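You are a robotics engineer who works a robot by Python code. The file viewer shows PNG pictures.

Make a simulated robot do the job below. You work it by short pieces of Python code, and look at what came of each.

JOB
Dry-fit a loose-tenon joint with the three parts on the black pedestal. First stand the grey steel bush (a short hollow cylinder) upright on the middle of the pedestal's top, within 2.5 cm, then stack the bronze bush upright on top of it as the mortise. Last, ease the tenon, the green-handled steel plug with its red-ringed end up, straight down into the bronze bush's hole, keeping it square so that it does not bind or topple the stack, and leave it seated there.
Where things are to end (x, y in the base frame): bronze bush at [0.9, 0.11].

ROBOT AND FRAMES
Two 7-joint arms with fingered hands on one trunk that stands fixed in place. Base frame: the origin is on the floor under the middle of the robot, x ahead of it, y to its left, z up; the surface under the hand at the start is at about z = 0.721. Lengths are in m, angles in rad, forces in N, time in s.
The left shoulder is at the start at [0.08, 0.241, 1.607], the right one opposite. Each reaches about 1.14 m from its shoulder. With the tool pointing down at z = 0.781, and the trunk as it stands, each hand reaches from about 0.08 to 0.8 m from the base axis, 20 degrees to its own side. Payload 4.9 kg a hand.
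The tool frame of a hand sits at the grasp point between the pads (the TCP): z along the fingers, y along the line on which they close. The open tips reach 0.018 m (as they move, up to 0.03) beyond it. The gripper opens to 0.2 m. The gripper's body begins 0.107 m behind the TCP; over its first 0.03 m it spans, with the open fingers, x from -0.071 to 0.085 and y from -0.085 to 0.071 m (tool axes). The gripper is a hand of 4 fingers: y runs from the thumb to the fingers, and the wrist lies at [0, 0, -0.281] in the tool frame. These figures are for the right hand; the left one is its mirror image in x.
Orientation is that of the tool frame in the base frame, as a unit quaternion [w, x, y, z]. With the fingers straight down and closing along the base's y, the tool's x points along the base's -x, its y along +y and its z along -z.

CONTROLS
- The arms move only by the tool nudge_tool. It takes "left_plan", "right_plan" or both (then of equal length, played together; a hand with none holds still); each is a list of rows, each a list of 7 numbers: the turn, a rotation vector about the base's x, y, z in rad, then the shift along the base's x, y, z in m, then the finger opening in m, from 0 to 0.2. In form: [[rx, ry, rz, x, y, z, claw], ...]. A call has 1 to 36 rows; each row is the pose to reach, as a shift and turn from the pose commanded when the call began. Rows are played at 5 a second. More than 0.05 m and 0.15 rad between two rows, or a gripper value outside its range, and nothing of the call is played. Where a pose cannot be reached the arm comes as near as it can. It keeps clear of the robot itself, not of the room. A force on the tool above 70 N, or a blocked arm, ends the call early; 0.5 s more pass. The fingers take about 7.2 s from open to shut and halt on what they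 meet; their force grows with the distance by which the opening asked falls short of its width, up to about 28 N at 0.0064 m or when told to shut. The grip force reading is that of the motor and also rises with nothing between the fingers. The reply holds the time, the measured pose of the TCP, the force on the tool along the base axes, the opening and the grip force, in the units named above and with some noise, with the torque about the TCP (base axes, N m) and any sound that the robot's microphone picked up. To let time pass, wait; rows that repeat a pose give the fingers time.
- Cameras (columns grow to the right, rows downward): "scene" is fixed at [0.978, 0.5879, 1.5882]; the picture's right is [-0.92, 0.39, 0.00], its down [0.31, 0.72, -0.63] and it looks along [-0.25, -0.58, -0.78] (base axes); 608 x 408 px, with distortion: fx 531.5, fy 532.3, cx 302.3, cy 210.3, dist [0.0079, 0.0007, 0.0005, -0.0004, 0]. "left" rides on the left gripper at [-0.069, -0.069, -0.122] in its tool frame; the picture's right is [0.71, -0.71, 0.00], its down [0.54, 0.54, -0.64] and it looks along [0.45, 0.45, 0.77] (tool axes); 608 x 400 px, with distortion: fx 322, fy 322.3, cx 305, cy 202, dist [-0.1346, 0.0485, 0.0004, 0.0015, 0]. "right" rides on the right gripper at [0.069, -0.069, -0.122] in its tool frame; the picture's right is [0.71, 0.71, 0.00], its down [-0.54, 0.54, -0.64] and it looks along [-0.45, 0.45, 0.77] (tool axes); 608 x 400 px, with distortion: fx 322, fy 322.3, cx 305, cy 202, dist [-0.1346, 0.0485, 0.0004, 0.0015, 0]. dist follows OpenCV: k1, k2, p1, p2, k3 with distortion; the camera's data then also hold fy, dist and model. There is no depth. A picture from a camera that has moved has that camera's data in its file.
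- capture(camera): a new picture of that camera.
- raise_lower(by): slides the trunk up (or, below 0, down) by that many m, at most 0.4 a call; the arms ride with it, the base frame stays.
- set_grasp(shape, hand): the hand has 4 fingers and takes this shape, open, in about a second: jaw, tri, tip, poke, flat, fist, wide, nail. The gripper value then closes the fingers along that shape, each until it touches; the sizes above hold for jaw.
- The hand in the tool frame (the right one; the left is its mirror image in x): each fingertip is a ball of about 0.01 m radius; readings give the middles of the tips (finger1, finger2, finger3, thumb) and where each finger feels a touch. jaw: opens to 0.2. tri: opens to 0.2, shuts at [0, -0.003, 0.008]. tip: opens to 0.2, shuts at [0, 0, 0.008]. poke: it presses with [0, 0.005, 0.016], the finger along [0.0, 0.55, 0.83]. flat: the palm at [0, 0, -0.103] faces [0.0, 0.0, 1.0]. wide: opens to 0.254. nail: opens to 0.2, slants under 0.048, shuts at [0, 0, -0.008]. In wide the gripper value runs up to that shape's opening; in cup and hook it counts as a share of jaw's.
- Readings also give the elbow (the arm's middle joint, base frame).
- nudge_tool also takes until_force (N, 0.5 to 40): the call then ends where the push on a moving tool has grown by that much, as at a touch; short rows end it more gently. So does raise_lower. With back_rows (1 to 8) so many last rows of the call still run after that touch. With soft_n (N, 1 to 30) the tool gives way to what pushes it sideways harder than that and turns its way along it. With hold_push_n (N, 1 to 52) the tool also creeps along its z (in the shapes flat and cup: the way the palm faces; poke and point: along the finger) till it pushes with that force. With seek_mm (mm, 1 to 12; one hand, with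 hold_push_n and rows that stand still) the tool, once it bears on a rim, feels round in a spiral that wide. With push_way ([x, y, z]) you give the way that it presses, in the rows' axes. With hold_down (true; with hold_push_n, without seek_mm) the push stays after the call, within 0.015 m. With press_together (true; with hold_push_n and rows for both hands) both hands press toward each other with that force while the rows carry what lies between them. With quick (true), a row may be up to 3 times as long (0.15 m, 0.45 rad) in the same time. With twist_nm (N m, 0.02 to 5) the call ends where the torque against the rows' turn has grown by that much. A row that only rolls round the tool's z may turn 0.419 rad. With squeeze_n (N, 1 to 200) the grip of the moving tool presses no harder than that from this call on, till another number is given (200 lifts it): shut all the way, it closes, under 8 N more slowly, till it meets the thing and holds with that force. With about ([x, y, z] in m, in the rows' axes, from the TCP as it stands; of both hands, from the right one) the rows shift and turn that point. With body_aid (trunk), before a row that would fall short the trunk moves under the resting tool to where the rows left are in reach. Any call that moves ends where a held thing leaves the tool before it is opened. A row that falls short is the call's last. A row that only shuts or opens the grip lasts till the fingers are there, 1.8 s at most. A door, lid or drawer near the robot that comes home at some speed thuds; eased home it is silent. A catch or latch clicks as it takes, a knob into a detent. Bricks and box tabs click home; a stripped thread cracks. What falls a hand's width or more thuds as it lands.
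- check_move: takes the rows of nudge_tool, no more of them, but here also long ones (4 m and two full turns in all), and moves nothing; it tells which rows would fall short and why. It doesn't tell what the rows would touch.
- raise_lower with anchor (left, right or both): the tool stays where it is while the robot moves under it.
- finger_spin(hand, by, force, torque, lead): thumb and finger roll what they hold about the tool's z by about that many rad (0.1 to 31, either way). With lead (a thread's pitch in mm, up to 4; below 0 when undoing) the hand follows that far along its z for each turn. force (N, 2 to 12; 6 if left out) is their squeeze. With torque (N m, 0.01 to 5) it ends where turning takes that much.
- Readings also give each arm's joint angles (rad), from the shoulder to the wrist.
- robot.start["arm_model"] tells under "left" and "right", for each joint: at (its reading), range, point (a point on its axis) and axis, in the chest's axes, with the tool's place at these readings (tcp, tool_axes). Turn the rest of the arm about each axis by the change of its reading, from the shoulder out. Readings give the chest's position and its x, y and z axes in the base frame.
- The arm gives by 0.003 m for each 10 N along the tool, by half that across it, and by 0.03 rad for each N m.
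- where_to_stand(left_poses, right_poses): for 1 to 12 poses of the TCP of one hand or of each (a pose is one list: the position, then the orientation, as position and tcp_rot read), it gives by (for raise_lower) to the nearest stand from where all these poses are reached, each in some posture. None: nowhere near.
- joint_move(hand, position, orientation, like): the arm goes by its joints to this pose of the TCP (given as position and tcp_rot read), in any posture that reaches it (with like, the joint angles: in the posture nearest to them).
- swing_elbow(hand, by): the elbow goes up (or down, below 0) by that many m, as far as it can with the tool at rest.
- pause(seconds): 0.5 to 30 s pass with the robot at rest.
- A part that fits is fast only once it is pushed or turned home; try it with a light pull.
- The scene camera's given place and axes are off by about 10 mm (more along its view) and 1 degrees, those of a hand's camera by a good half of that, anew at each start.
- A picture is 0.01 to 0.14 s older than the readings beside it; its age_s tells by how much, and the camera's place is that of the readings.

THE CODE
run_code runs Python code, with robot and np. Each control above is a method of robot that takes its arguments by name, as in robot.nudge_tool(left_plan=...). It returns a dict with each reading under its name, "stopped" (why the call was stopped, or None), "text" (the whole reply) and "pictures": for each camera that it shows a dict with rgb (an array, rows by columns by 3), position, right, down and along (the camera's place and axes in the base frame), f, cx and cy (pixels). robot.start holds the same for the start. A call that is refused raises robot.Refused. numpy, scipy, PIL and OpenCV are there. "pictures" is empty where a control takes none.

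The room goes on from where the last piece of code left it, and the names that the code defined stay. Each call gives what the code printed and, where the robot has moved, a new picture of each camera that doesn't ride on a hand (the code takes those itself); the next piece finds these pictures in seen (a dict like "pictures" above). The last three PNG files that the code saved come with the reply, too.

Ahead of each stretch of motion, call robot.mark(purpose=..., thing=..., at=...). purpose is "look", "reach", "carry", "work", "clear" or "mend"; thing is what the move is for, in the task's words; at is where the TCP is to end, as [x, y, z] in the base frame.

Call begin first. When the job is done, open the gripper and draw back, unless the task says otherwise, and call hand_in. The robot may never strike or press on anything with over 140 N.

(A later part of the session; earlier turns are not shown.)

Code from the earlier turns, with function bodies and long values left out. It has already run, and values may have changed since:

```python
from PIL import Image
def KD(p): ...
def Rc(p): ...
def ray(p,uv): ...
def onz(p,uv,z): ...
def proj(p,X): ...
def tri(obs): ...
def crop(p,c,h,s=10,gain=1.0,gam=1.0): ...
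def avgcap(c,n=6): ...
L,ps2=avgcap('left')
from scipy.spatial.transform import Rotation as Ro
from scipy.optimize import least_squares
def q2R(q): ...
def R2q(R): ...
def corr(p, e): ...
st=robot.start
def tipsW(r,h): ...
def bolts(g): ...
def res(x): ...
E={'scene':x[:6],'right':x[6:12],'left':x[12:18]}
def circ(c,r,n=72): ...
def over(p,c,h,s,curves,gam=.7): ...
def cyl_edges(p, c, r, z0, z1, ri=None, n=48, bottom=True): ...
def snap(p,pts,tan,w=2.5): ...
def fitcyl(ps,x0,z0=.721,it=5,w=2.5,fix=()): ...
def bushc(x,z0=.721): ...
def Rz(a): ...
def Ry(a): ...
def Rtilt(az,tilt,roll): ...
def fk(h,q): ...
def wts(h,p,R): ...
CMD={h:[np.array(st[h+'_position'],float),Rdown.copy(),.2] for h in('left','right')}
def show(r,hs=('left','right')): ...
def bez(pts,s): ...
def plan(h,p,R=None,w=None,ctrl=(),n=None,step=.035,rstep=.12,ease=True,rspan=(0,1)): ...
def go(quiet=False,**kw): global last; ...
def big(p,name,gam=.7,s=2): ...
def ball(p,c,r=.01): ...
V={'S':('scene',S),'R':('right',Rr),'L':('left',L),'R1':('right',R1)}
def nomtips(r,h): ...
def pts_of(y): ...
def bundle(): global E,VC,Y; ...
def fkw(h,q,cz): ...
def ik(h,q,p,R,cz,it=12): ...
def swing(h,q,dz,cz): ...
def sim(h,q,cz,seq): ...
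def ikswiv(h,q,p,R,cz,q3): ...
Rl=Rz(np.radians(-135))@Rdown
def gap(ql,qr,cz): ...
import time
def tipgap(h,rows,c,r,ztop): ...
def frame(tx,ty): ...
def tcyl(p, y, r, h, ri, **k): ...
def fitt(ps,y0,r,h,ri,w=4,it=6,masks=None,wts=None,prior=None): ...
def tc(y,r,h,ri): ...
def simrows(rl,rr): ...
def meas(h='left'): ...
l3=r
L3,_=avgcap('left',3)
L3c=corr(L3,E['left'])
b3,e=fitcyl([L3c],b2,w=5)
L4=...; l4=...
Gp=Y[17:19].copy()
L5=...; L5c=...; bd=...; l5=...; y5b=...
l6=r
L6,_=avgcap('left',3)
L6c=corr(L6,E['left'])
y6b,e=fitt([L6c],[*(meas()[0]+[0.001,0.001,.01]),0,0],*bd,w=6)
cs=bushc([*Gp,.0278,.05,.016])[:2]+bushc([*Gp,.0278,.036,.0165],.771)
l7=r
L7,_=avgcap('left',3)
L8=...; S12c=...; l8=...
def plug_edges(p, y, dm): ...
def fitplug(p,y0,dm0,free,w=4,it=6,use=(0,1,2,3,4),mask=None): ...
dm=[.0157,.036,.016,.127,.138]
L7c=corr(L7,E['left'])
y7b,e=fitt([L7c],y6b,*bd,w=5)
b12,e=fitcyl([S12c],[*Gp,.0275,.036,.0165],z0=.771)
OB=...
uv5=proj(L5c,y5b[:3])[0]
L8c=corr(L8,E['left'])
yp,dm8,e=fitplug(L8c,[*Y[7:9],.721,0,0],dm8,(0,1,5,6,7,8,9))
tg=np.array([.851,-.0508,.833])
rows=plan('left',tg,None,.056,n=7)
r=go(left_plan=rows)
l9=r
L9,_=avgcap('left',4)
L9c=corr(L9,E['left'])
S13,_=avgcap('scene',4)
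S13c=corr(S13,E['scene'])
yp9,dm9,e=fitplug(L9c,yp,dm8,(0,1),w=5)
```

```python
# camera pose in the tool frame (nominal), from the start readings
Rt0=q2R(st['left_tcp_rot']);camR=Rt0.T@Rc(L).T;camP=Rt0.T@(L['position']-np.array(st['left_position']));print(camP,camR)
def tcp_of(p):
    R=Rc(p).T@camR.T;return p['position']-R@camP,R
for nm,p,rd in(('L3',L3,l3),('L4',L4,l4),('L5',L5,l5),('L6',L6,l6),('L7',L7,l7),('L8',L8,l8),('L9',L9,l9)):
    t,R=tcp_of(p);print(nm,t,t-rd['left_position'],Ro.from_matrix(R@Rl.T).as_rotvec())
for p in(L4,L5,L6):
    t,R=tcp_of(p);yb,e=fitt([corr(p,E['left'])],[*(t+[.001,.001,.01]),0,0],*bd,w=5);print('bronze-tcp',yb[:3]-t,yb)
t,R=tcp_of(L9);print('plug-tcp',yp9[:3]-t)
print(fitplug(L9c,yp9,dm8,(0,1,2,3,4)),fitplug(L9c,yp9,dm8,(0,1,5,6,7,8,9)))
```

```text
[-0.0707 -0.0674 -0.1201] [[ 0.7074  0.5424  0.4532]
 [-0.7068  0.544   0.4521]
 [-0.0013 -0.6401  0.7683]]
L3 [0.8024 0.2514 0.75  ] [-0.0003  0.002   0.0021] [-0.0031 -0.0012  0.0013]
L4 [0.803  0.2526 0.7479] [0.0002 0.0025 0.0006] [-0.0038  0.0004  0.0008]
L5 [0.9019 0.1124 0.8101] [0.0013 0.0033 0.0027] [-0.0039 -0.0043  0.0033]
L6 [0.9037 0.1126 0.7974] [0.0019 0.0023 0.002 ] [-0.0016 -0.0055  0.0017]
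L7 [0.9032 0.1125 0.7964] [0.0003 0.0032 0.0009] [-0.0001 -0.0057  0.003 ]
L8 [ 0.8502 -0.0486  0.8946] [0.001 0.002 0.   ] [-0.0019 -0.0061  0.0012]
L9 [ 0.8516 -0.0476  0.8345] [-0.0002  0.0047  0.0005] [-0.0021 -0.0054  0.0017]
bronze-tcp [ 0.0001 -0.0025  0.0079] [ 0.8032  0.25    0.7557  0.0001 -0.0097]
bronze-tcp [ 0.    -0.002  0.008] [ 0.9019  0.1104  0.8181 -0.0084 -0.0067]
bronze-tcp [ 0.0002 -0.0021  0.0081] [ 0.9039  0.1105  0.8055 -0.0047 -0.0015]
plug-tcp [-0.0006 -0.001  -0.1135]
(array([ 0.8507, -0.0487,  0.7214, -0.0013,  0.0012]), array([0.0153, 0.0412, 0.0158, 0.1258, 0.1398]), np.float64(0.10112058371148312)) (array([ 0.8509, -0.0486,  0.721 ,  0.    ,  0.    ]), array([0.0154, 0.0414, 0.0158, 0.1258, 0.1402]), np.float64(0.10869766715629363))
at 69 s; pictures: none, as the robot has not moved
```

```python
r=go(left_plan=[[0,0,0,-.0007,.0011,0,.032],[0,0,0,-.0007,.0011,0,.028]]+[[0,0,0,-.0007,.0011,0,.004]]*5,squeeze_n=18);l10=r
L10,_=avgcap('left',4);L10c=corr(L10,E['left']);S14,_=avgcap('scene',4);S14c=corr(S14,E['scene'])
dmP=np.array([.0154,.0414,.0158,.1258,.1402])
yp10,_,e=fitplug(L10c,yp9,dmP,(0,1,2,3,4),w=5);print(yp10,e,yp10[:3]-tcp_of(L10)[0])
Image.fromarray(np.hstack([over(L10c,(310,170),110,4,[plug_edges(L10c,yp10,dmP)[0]],.6),over(S14c,(224,195),40,11,[circ([*Y[7:9],z],.0155,36) for z in(.721,.762)])])).save('a.png')
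```

```text
t 71.1 stopped: None chest [0.0071, -0.0021, 1.1029]
   left_position: [0.8505, -0.0495, 0.8336]
   left_tcp_rot: [0.001, 0.924, 0.383, 0.0]
   left_contact_force: [0.0, -0.2, -0.3]
   left_mean force: [-0.23, -0.34, -0.07]
   left_moment: [-0.03, 0.04, 0.01]
   left_width: 0.03
   left_grip_force: 18.0
   left_shape: jaw
   left_fingertips: [[-0.017, -0.0007, 0.0048], [-0.0002, 0.0173, 0.0031], [0.0171, 0.0, 0.0052], [0.0005, -0.0187, 0.0049]]
   left_touch: [[-0.0099, -0.0002, 0.0047], [-0.0006, 0.01, 0.0037], [0.0109, 0.0007, 0.005], [0.0003, -0.0124, 0.0048]]
   left_joint angles: [-0.775, 1.571, 1.524, 0.862, -1.538, -1.6, -0.871]
   left_elbow: [0.4271, -0.0446, 1.1075]
   left joints allow a turn about the tool's z of: [2.094, -3.84]
   trunk travel left (down, up): [-0.121, 0.719]
cmd left [ 0.8503 -0.0497  0.833 ] err [0.0002 0.0002 0.0006] roterr [-0.0038  0.0032  0.0005]
[ 0.851  -0.0494  0.7211 -0.0052 -0.0028] 0.10545611002248231 [ 0.     -0.0019 -0.1125]
at 71 s; pictures: scene, a.png
```

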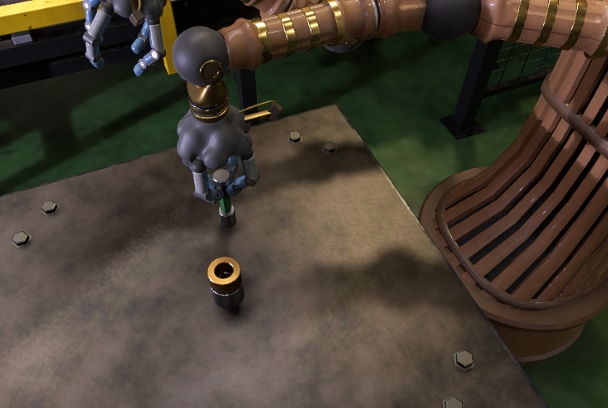

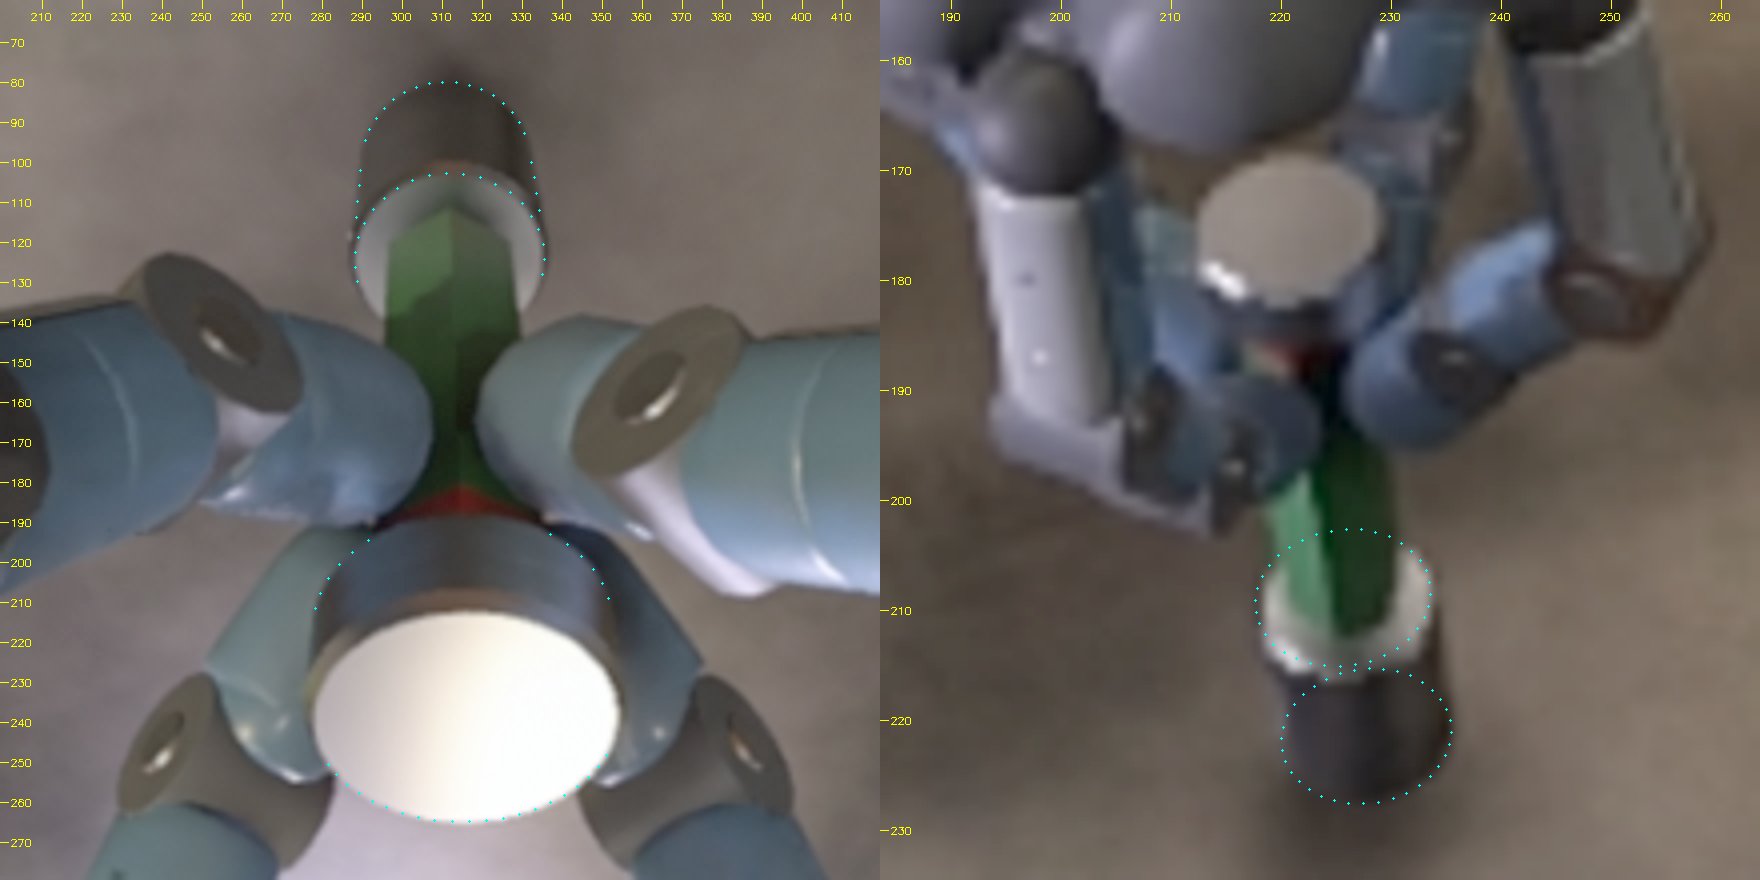

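```python
tg=np.array([.9022,.1102,.9275]);p0=CMD['left'][0]
rows=plan('left',tg,None,.004,ctrl=[p0+[0,0,.17],tg+[-.008,-.025,.05]],n=19)
print(np.array(rows)[:,3:6]+p0-[0,0,.1125])
c=robot.check_move(left_plan=rows)['text'];print(c)
if 'would fall short' not in c:
    robot.mark(purpose='carry',thing='green-handled steel plug (tenon)',at=list(map(float,tg)))
    r=go(left_plan=rows);l11=r
    time.sleep(1)
    L11,_=avgcap('left',4);L11c=corr(L11,E['left']);S15,_=avgcap('scene',4);S15c=corr(S15,E['scene'])
    t,R=tcp_of(L11)
    yp11,_,e=fitplug(L11c,[*(t+[0,-.002,-.1125]),0,0],dmP,(0,1,2,3,4),w=4);print(yp11,e,yp11[:3]-t)
    Image.fromarray(np.hstack([over(L11c,(310,150),125,4,[plug_edges(L11c,yp11,dmP)[0]],.6),crop(S15c,(224,262),50,10,gam=.7)])).save('a.png')
```

```text
[[ 0.8503 -0.0497  0.7228]
 [ 0.8503 -0.0496  0.7298]
 [ 0.8505 -0.049   0.7414]
 [ 0.8511 -0.0473  0.7575]
 [ 0.8522 -0.044   0.7749]
 [ 0.8538 -0.039   0.7917]
 [ 0.8561 -0.0319  0.8078]
 [ 0.8592 -0.0224  0.8223]
 [ 0.8631 -0.0104  0.8347]
 [ 0.8677  0.0039  0.8441]
 [ 0.8729  0.0197  0.85  ]
 [ 0.8783  0.0363  0.8523]
 [ 0.8837  0.0531  0.8513]
 [ 0.889   0.0695  0.8472]
 [ 0.894   0.0849  0.8402]
 [ 0.8981  0.0976  0.831 ]
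 [ 0.9006  0.1053  0.8227]
 [ 0.9019  0.1091  0.817 ]
 [ 0.9022  0.1102  0.815 ]]
every row is in reach
left fingertips at the last pose, as now bent (base frame): [[0.89, 0.098, 0.924], [0.914, 0.098, 0.925], [0.915, 0.123, 0.924], [0.889, 0.124, 0.924]]
t 75.2 stopped: None chest [0.0079, -0.0014, 1.1027]
   left_position: [0.9022, 0.1085, 0.9291]
   left_tcp_rot: [0.001, 0.924, 0.383, 0.0]
   left_contact_force: [-0.7, 1.0, -3.4]
   left_moment: [-0.04, 0.0, 0.0]
   left_width: 0.0298
   left_grip_force: 18.4
   left_shape: jaw
   left_fingertips: [[-0.017, -0.0007, 0.0048], [-0.0002, 0.0173, 0.0031], [0.0171, 0.0, 0.0052], [0.0005, -0.0187, 0.0049]]
   left_touch: [[-0.0102, -0.0001, 0.0052], [0.0001, 0.01, 0.0039], [0.0109, 0.0003, 0.005], [0.0002, -0.0122, 0.005]]
   left_joint angles: [-0.515, 1.688, 1.496, 0.74, -1.59, -1.702, -1.014]
   left_elbow: [0.4876, 0.0594, 1.1567]
   left joints allow a turn about the tool's z of: [1.92, -3.84]
   trunk travel left (down, up): [-0.121, 0.719]
cmd left [0.9022 0.1102 0.9275] err [ 0.     -0.0017  0.0016] roterr [-0.0038  0.0032  0.0005]
[ 0.9034  0.109   0.8164 -0.0093 -0.0111] 0.18115483776356764 [ 0.0008 -0.0024 -0.1124]
at 75 s; pictures: scene, a.png
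```

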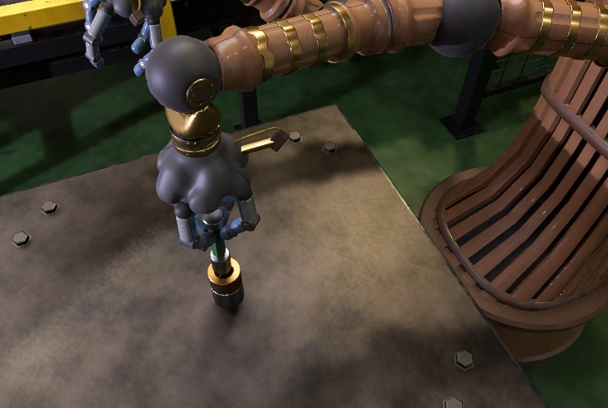

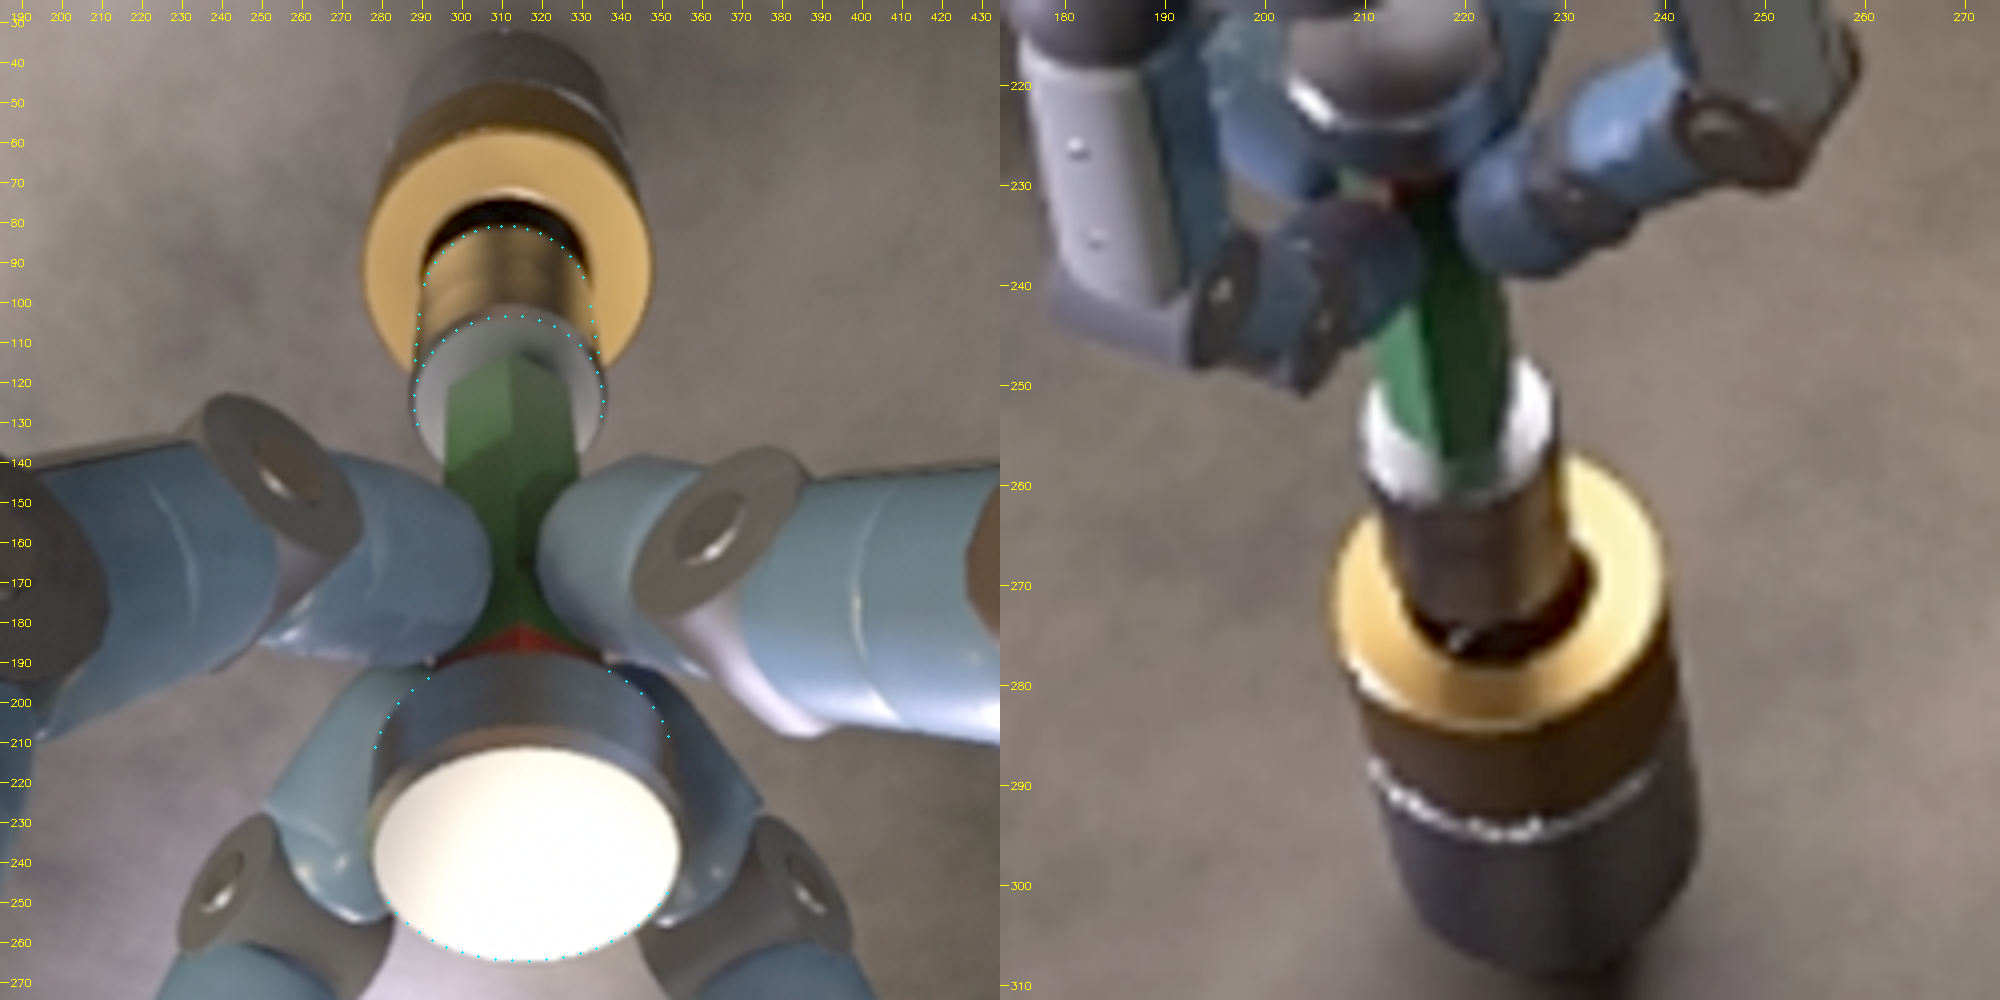

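```python
def ringfit(p,c,z,r0,mask,fixr=False,w=3):
    v=np.array([c[0],c[1],r0]);a=np.linspace(0,2*np.pi,72,endpoint=False)
    for i in range(5):
        m,n,g=snap(p,circ([v[0],v[1],z],v[2]),np.c_[-np.sin(a),np.cos(a),0*a],w=w if i<2 else 1.5)
        k=np.array([mask(u) for u in m])*np.clip(g/.04,0,1)
        s=least_squares(lambda u:np.r_[((proj(p,circ([u[0],u[1],z],u[2]))-m)*n).sum(1)*k,(u[2]-r0)*1e5*fixr],v,loss='cauchy',f_scale=.5,x_scale=.001);v=s.x
    return v
zt=.8068
ho=ringfit(L11c,[.903,.11],zt,.0272,lambda u:u[1]<112);hi=ringfit(L11c,[.903,.11],zt,.0162,lambda u:u[1]<88);print('hand: outer',ho,'inner',hi,'plug',yp11)
so=ringfit(S15c,[.9017,.11],zt,.0272,lambda u:u[1]>264 or u[0]>232);si=ringfit(S15c,[.9017,.11],zt,.0162,lambda u:u[1]>274 or (u[0]>231.5 and u[1]>266));print('scene: outer',so,'inner',si)
# plug shoulder ring in the scene picture, referred to the same ring while the plug stood on the top
S13c=corr(S13,E['scene'])
sp=ringfit(S15c,[.9025,.109],yp11[2]+.0405,.0150,lambda u:u[1]>253 or (u[0]>225 and u[1]>248));print('scene plug shoulder',sp)
sh=ringfit(S15c,[.9015,.11],yp11[2]+.140,.0150,lambda u:u[1]>217);print('scene plug head',sh)
sb=ringfit(S15c,[.9025,.109],yp11[2]+.001,.0154,lambda u:u[1]>268 and not(217<u[0]<221.5),fixr=True);print('scene plug end',sb)
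Image.fromarray(np.hstack([over(L11c,(311,95),50,10,[circ([*ho[:2],zt],ho[2]),circ([*ho[:2],zt],.0162),plug_edges(L11c,yp11,dmP)[0]],.6),
 over(S15c,(220,255),50,10,[circ([*so[:2],zt],so[2]),circ([*sp[:2],yp11[2]+.0405],sp[2],36),circ([*sh[:2],yp11[2]+.14],sh[2],36),circ([*sb[:2],yp11[2]+.001],sb[2],36)])])).save('a.png')
```

```text
hand: outer [0.9015 0.1095 0.0269] inner [0.9025 0.1091 0.0167] plug [ 0.9034  0.109   0.8164 -0.0093 -0.0111]
scene: outer [0.9016 0.1101 0.0275] inner [0.9012 0.1098 0.0163]
scene plug shoulder [0.9027 0.1103 0.0151]
scene plug head [0.901  0.1091 0.0162]
scene plug end [0.9034 0.1087 0.0154]
at 75 s; pictures: a.png
```

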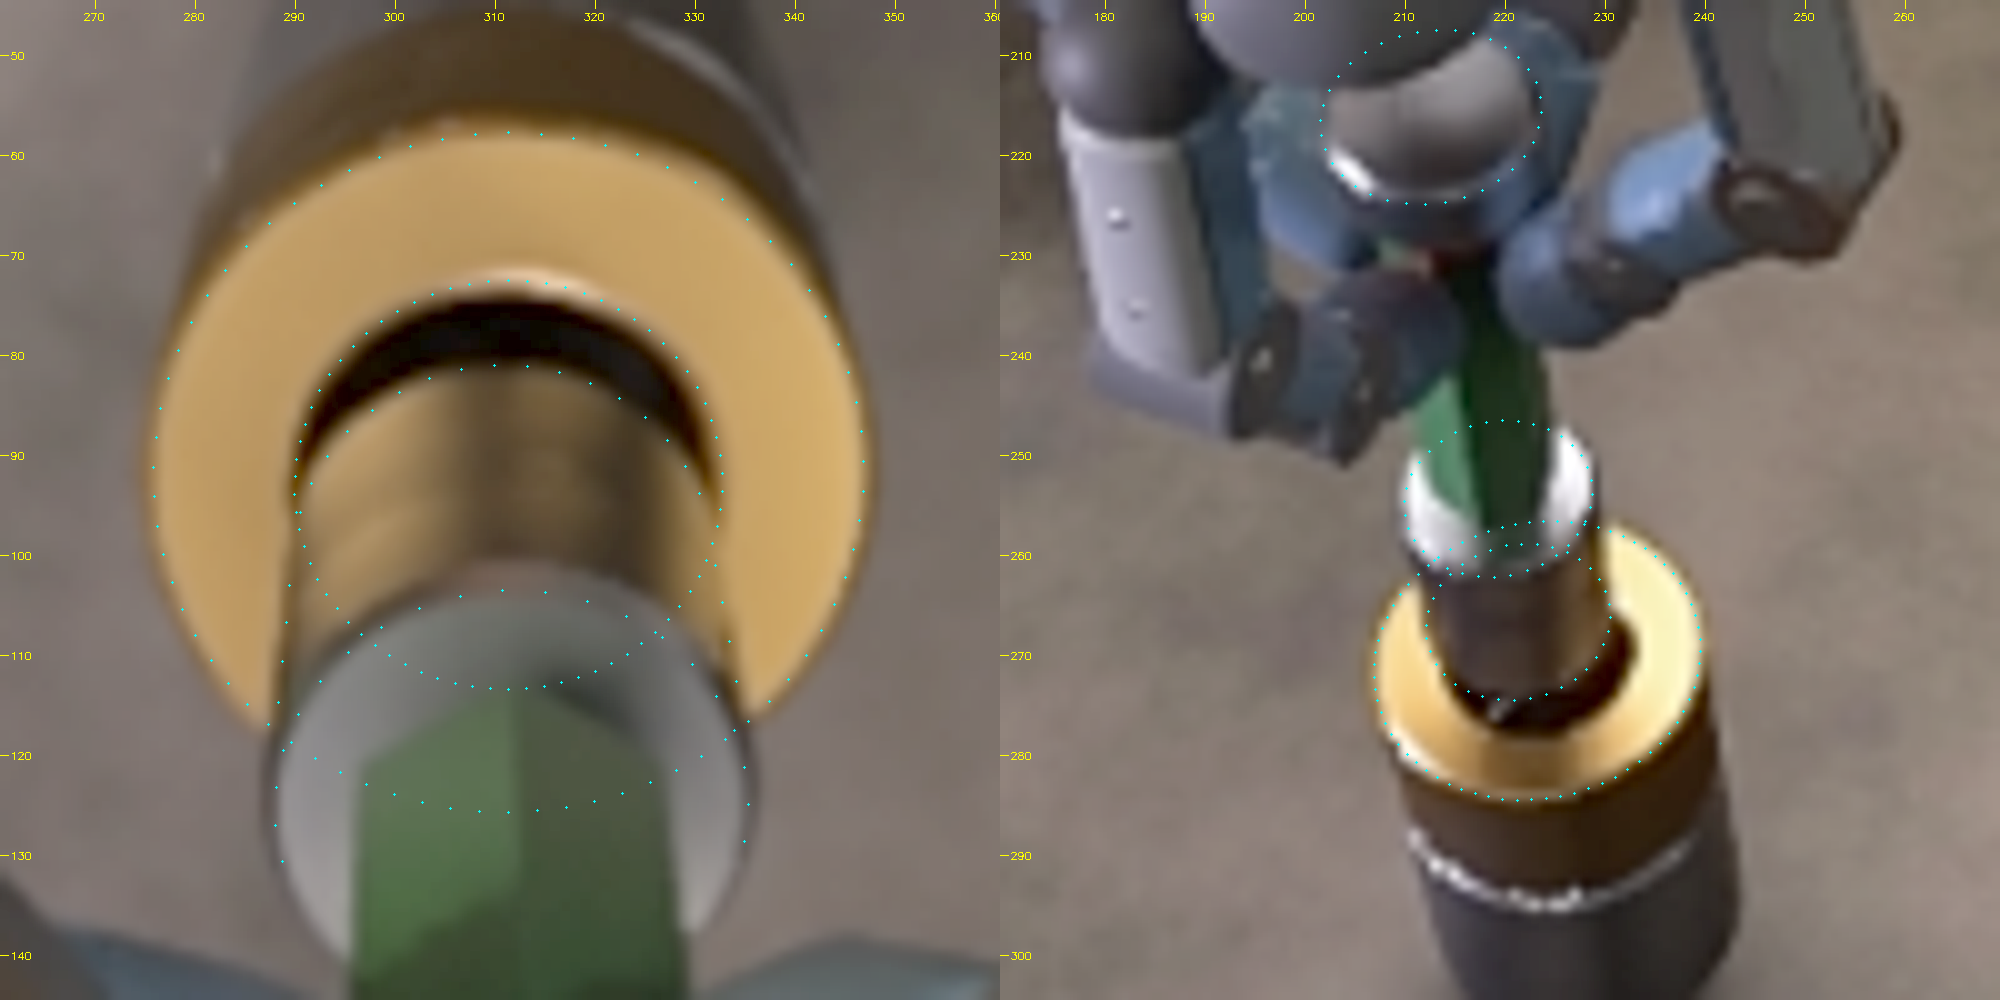

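```python
robot.mark(purpose='work',thing='green-handled steel plug (tenon) into the bronze bush',at=[.9017,.11,.883])
rows=[[.006*u,.011*u,0,-.0005*u,-.0002*u,-.007*u,.004] for u in(.2,.5,.8,1,1,1)]
r=go(left_plan=rows,until_force=3);l12=r
def lookplug():
    global Lx,Sx,ypx,ho
    Lp,_=avgcap('left',4);Lx=corr(Lp,E['left']);Sp,_=avgcap('scene',4);Sx=corr(Sp,E['scene'])
    t,R=tcp_of(Lp)
    ins=t[2]-.1125<zt
    ypx,_,e=fitplug(Lx,[*(t+[0,-.002,-.1125]),0,0],dmP,(0,1,2,3,4),w=3,use=(1,2,3) if ins else (0,1,2,3,4))
    vc=proj(Lx,[.9016,.1095,zt])[0][1]
    ho=ringfit(Lx,[.902,.1095],zt,.027,lambda u:u[1]<min(vc+18,133))
    print('hand: plug',ypx,e,'in hand',ypx[:3]-t,'hole',ho,'off',ypx[:2]-ho[:2])
    so=ringfit(Sx,[.9017,.11],zt,.0272,lambda u:u[1]>264 or u[0]>234)
    uc=proj(Sx,[.9017,.11,ypx[2]+.0405])[0];sp=ringfit(Sx,[.9017,.11],ypx[2]+.0405,.0150,lambda u:u[1]>uc[1]-1.5 or (u[0]>uc[0]+5.5 and u[1]>uc[1]-6),w=2)
    uh=proj(Sx,[.9017,.11,ypx[2]+.14])[0];sh=ringfit(Sx,[.9015,.11],ypx[2]+.140,.0155,lambda u:u[1]>uh[1]+1,w=2)
    print('scene: hole',so,'shoulder',sp,'head',sh)
    Image.fromarray(np.hstack([over(Lx,(311,105),55,8,[circ([*ho[:2],zt],ho[2]),plug_edges(Lx,ypx,dmP)[0]],.6),crop(Sx,(222,264),55,8,gam=.7)])).save('a.png')
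lookplug()
```

```text
t 76.6 stopped: None chest [0.0079, -0.0013, 1.1028]
   left_position: [0.9018, 0.1108, 0.9212]
   left_tcp_rot: [-0.003, 0.924, 0.383, -0.004]
   left_contact_force: [0.5, 0.6, -4.2]
   left_mean force: [-0.06, -0.25, -3.38]
   left_moment: [0.0, 0.02, -0.01]
   left_width: 0.0298
   left_grip_force: 17.9
   left_shape: jaw
   left_fingertips: [[-0.017, -0.0007, 0.0048], [-0.0002, 0.0173, 0.0031], [0.0171, 0.0, 0.0052], [0.0005, -0.0187, 0.0049]]
   left_touch: [[-0.0101, 0.0003, 0.0057], [0.0001, 0.0101, 0.0038], [0.0104, 0.0008, 0.0055], [-0.0004, -0.0118, 0.0047]]
   left_joint angles: [-0.508, 1.679, 1.494, 0.724, -1.588, -1.703, -1.005]
   left_elbow: [0.4853, 0.0607, 1.1537]
   left joints allow a turn about the tool's z of: [1.92, -3.84]
   trunk travel left (down, up): [-0.121, 0.719]
cmd left [0.9017 0.11   0.9205] err [0.0001 0.0008 0.0007] roterr [-0.0055  0.0027  0.0005]
hand: plug [ 0.9     0.1091  0.811  -0.009   0.0176] 0.15284587430503815 in hand [-0.0031 -0.0024 -0.1121] hole [0.9027 0.109  0.027 ] off [-0.0026  0.0001]
scene: hole [0.9016 0.1101 0.0275] shoulder [0.9023 0.1116 0.0151] head [0.9018 0.1086 0.0158]
at 77 s; pictures: scene, a.png
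```

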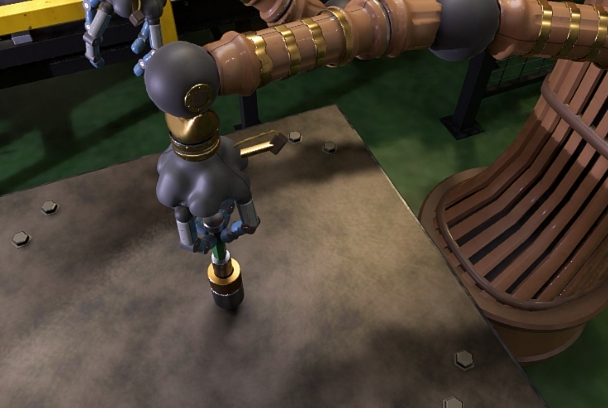

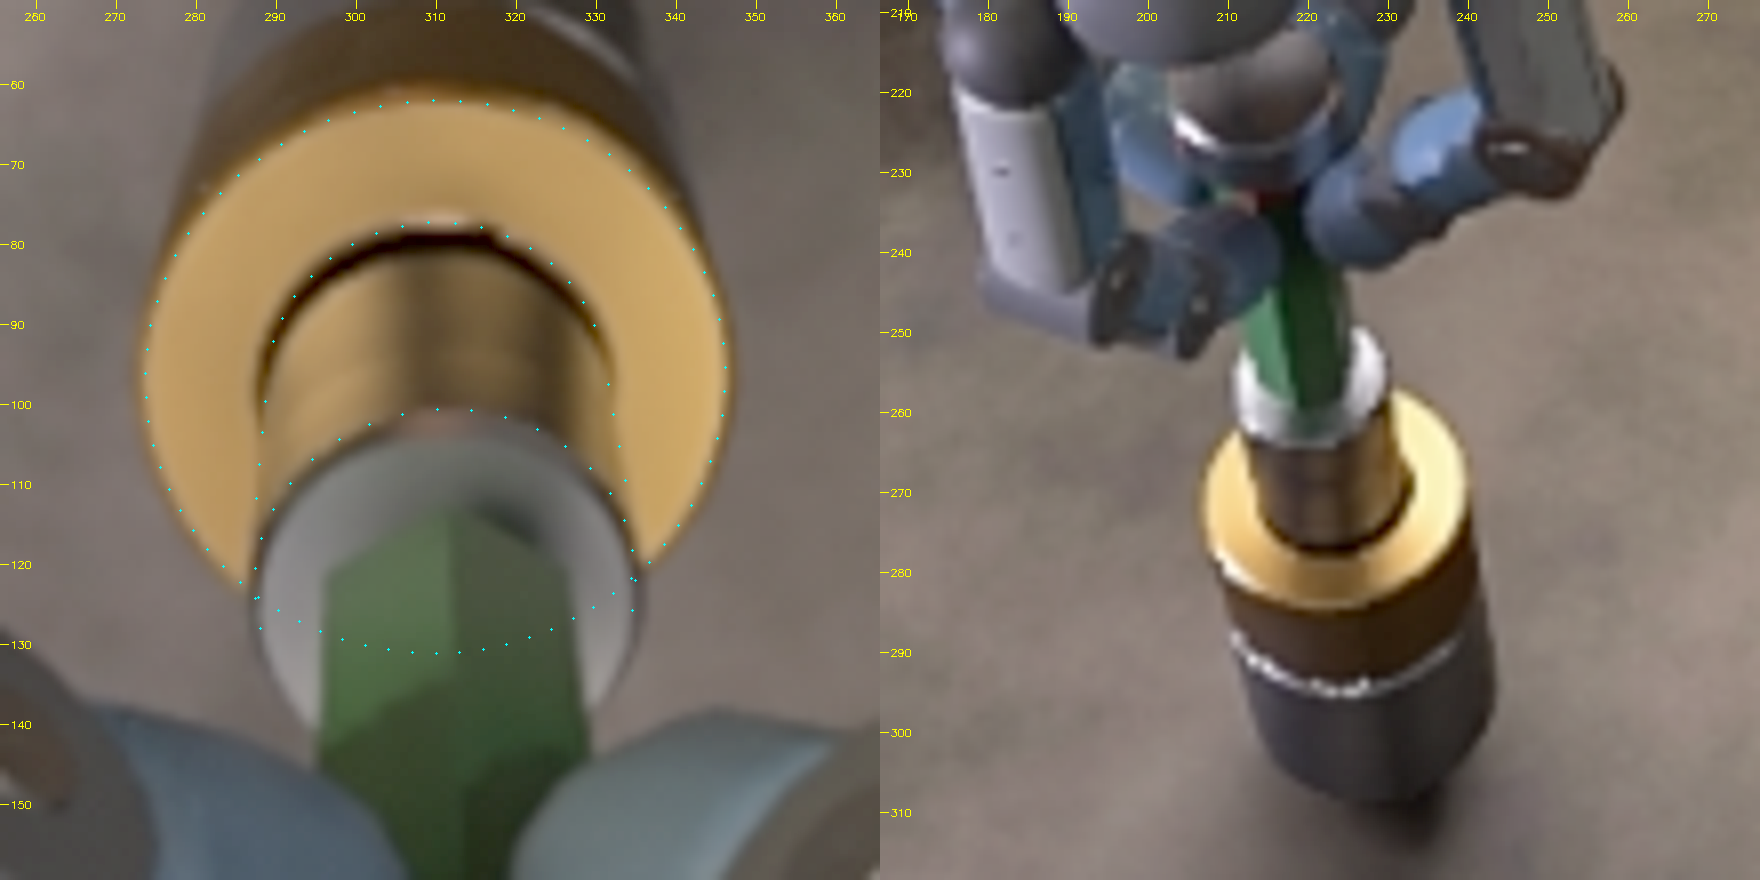

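```python
pc_end=Rc(L11c)@(yp11[:3]-L11c['position']);pc_ax=Rc(L11c)@frame(*yp11[3:5])[:,2]
def plugnow(p): return p['position']+Rc(p).T@pc_end,Rc(p).T@pc_ax
e_,a_=plugnow(Lx);print(e_,a_,e_[:2]-ho[:2])
print(fitplug(Lx,[*e_,-a_[1],a_[0]],dmP,(0,1,2,3,4),w=1.2))
print('scene end',ringfit(Sx,[.902,.11],e_[2]+.001,.0154,lambda u:u[1]>271,fixr=True,w=.8))
```

```text
[0.903  0.1096 0.8107] [-0.0028  0.005   1.    ] [0.0003 0.0006]
(array([ 0.9031,  0.1092,  0.8106, -0.0083, -0.0026]), array([0.0154, 0.0414, 0.0158, 0.1258, 0.1402]), np.float64(0.19476163640102112))
scene end [0.9022 0.1136 0.0154]
at 77 s; pictures: none, as the robot has not moved
```

```python
zs=np.r_[np.arange(1,9)*.001,.008+np.arange(1,14)*.002,.034+np.arange(1,10)*.001]
rows=[[0,0,0,-.0003,-.0004,-float(z),.004] for z in zs]
r=go(left_plan=rows,until_force=4.5);l13=r
lookplug();print(plugnow(Lx))
```

```text
t 79.0 stopped: stopped in row 10 (left hand): the force on the tool changed by as much as was asked; the commanded pose now lies on the row's line, as far along as the tool got chest [0.0078, -0.0013, 1.1027]
   left_position: [0.9016, 0.1086, 0.9163]
   left_tcp_rot: [-0.003, 0.924, 0.383, -0.004]
   left_contact_force: [0.5, -0.5, -3.1]
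   left_moment: [-0.02, 0.0, -0.01]
   left_width: 0.0298
   left_grip_force: 17.6
   left_shape: jaw
   left_fingertips: [[-0.017, -0.0007, 0.0048], [0.0005, 0.0167, 0.0047], [0.0173, 0.0006, 0.0043], [0.0005, -0.0187, 0.0049]]
   left_touch: [[-0.01, -0.0009, 0.0053], [0.0006, 0.0101, 0.0057], [0.01, -0.0001, 0.0043], [-0.0002, -0.0121, 0.0051]]
   left_joint angles: [-0.511, 1.67, 1.492, 0.73, -1.58, -1.7, -1.007]
   left_elbow: [0.4907, 0.0606, 1.1507]
   left joints allow a turn about the tool's z of: [1.92, -3.84]
   trunk travel left (down, up): [-0.121, 0.719]
   stopped in row 10 (left hand): the force on the tool changed by as much as was asked; the commanded pose now lies on the row's line, as far along as the tool got
cmd left [0.9016 0.1086 0.9163] err [0. 0. 0.] roterr [-0.0055  0.0027  0.0005]
hand: plug [0.898  0.1107 0.8068 0.0001 0.0266] 0.11341798672703307 in hand [-0.004  -0.0016 -0.112 ] hole [0.9021 0.1103 0.0272] off [-0.0041  0.0004]
scene: hole [0.9016 0.1102 0.0275] shoulder [0.9022 0.1132 0.015 ] head [0.9019 0.1104 0.0145]
(array([0.9017, 0.1104, 0.8063]), array([-0.0022,  0.0048,  1.    ]))
at 79 s; pictures: scene, a.png
```

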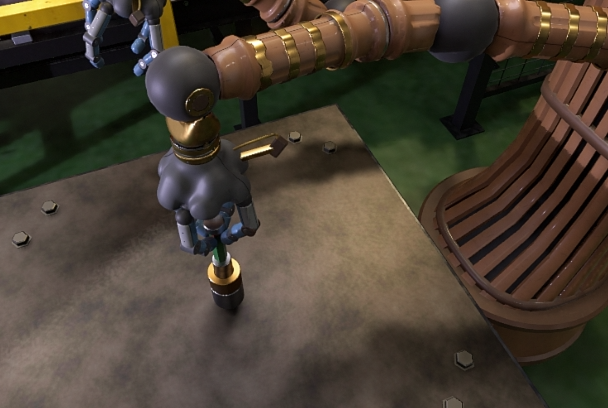

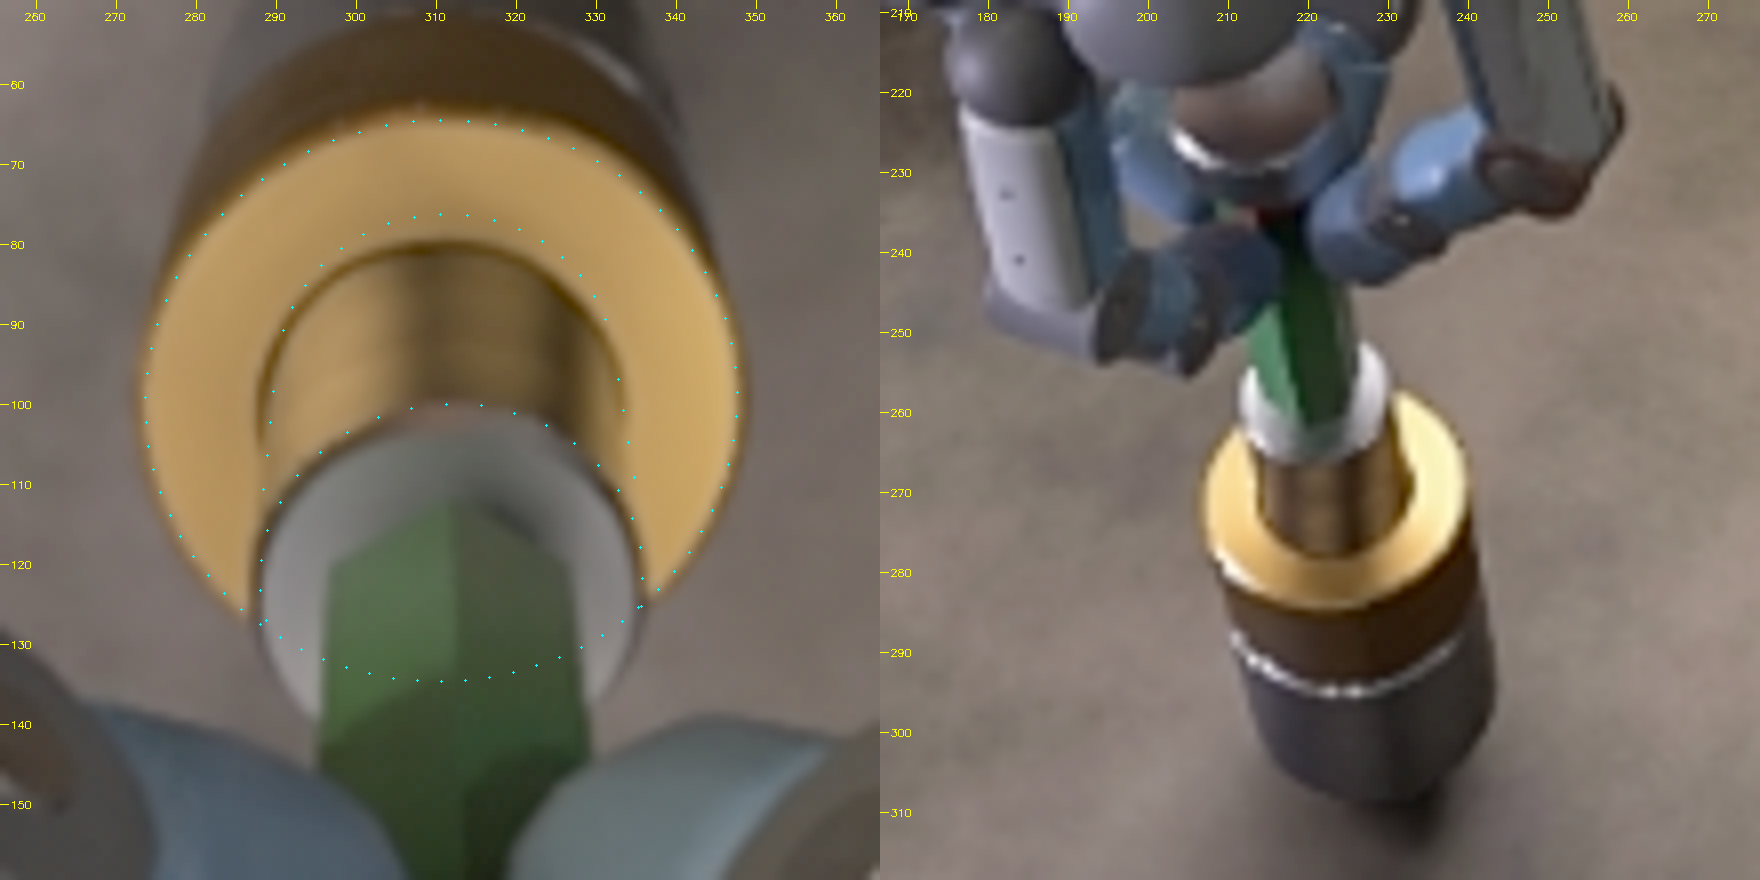

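```python
L13,_=avgcap('left',10);S17,_=avgcap('scene',10)
Lx=corr(L13,E['left']);Sx=corr(S17,E['scene'])
print('axis px hand',proj(Lx,[[*ho[:2],z] for z in(zt,zt+.02,zt+.039,zt+.138)]))
print('axis px scene',proj(Sx,[[.9016,.1102,z] for z in(zt,zt+.02,zt+.039,zt+.138)]))
for nm,p in(('L10',L10),('L11',L11),('L13',L13)):
    pc=corr(p,E['left']);e_,a_=plugnow(pc)
    s1=ringfit(pc,e_[:2],e_[2]+.0414,.0147,lambda u:106<u[1]<134 and abs(u[0]-312)>10,w=1.5)
    s2=ringfit(pc,e_[:2],e_[2]+.1402,.015,lambda u:True,w=2.5)
    print(nm,'shoulder',s1,proj(pc,[*s1[:2],e_[2]+.0414]),'head',s2,proj(pc,[*s2[:2],e_[2]+.1402]))
print(ho)
Image.fromarray(np.hstack([crop(Lx,(311,100),42,11,gam=.8),crop(Sx,(222,268),21,22,gam=.8)])).save('a.png')
Image.fromarray(np.hstack([over(Lx,(311,100),42,11,[circ([*ho[:2],zt],r_) for r_ in(.0158,.017,.0272)],gam=.8),over(Sx,(222,268),21,22,[circ([.9016,.1102,zt],r_) for r_ in(.0158,.0275)]+[circ([.9016,.1102,zt+.038],.0155)],gam=.8)])).save('b.png')
```

```text
axis px hand [[310.6457 101.7508]
 [310.938  113.0405]
 [311.2575 125.4408]
 [314.0843 238.2262]]
axis px scene [[223.3053 270.3494]
 [222.0195 264.0129]
 [220.7548 257.7816]
 [213.3888 221.5183]]
L10 shoulder [ 0.8503 -0.0492  0.0147] [[311.8007 124.8888]] head [ 0.8506 -0.0486  0.0149] [[315.965  240.9942]]
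L11 shoulder [0.9025 0.1093 0.0147] [[311.5751 125.6117]] head [0.9019 0.1103 0.015 ] [[315.9742 240.4364]]
L13 shoulder [0.9008 0.1105 0.0147] [[311.5234 124.9739]] head [0.9019 0.1107 0.0149] [[315.1732 241.1787]]
[0.9021 0.1103 0.0272]
at 79 s; pictures: a.png, b.png
```

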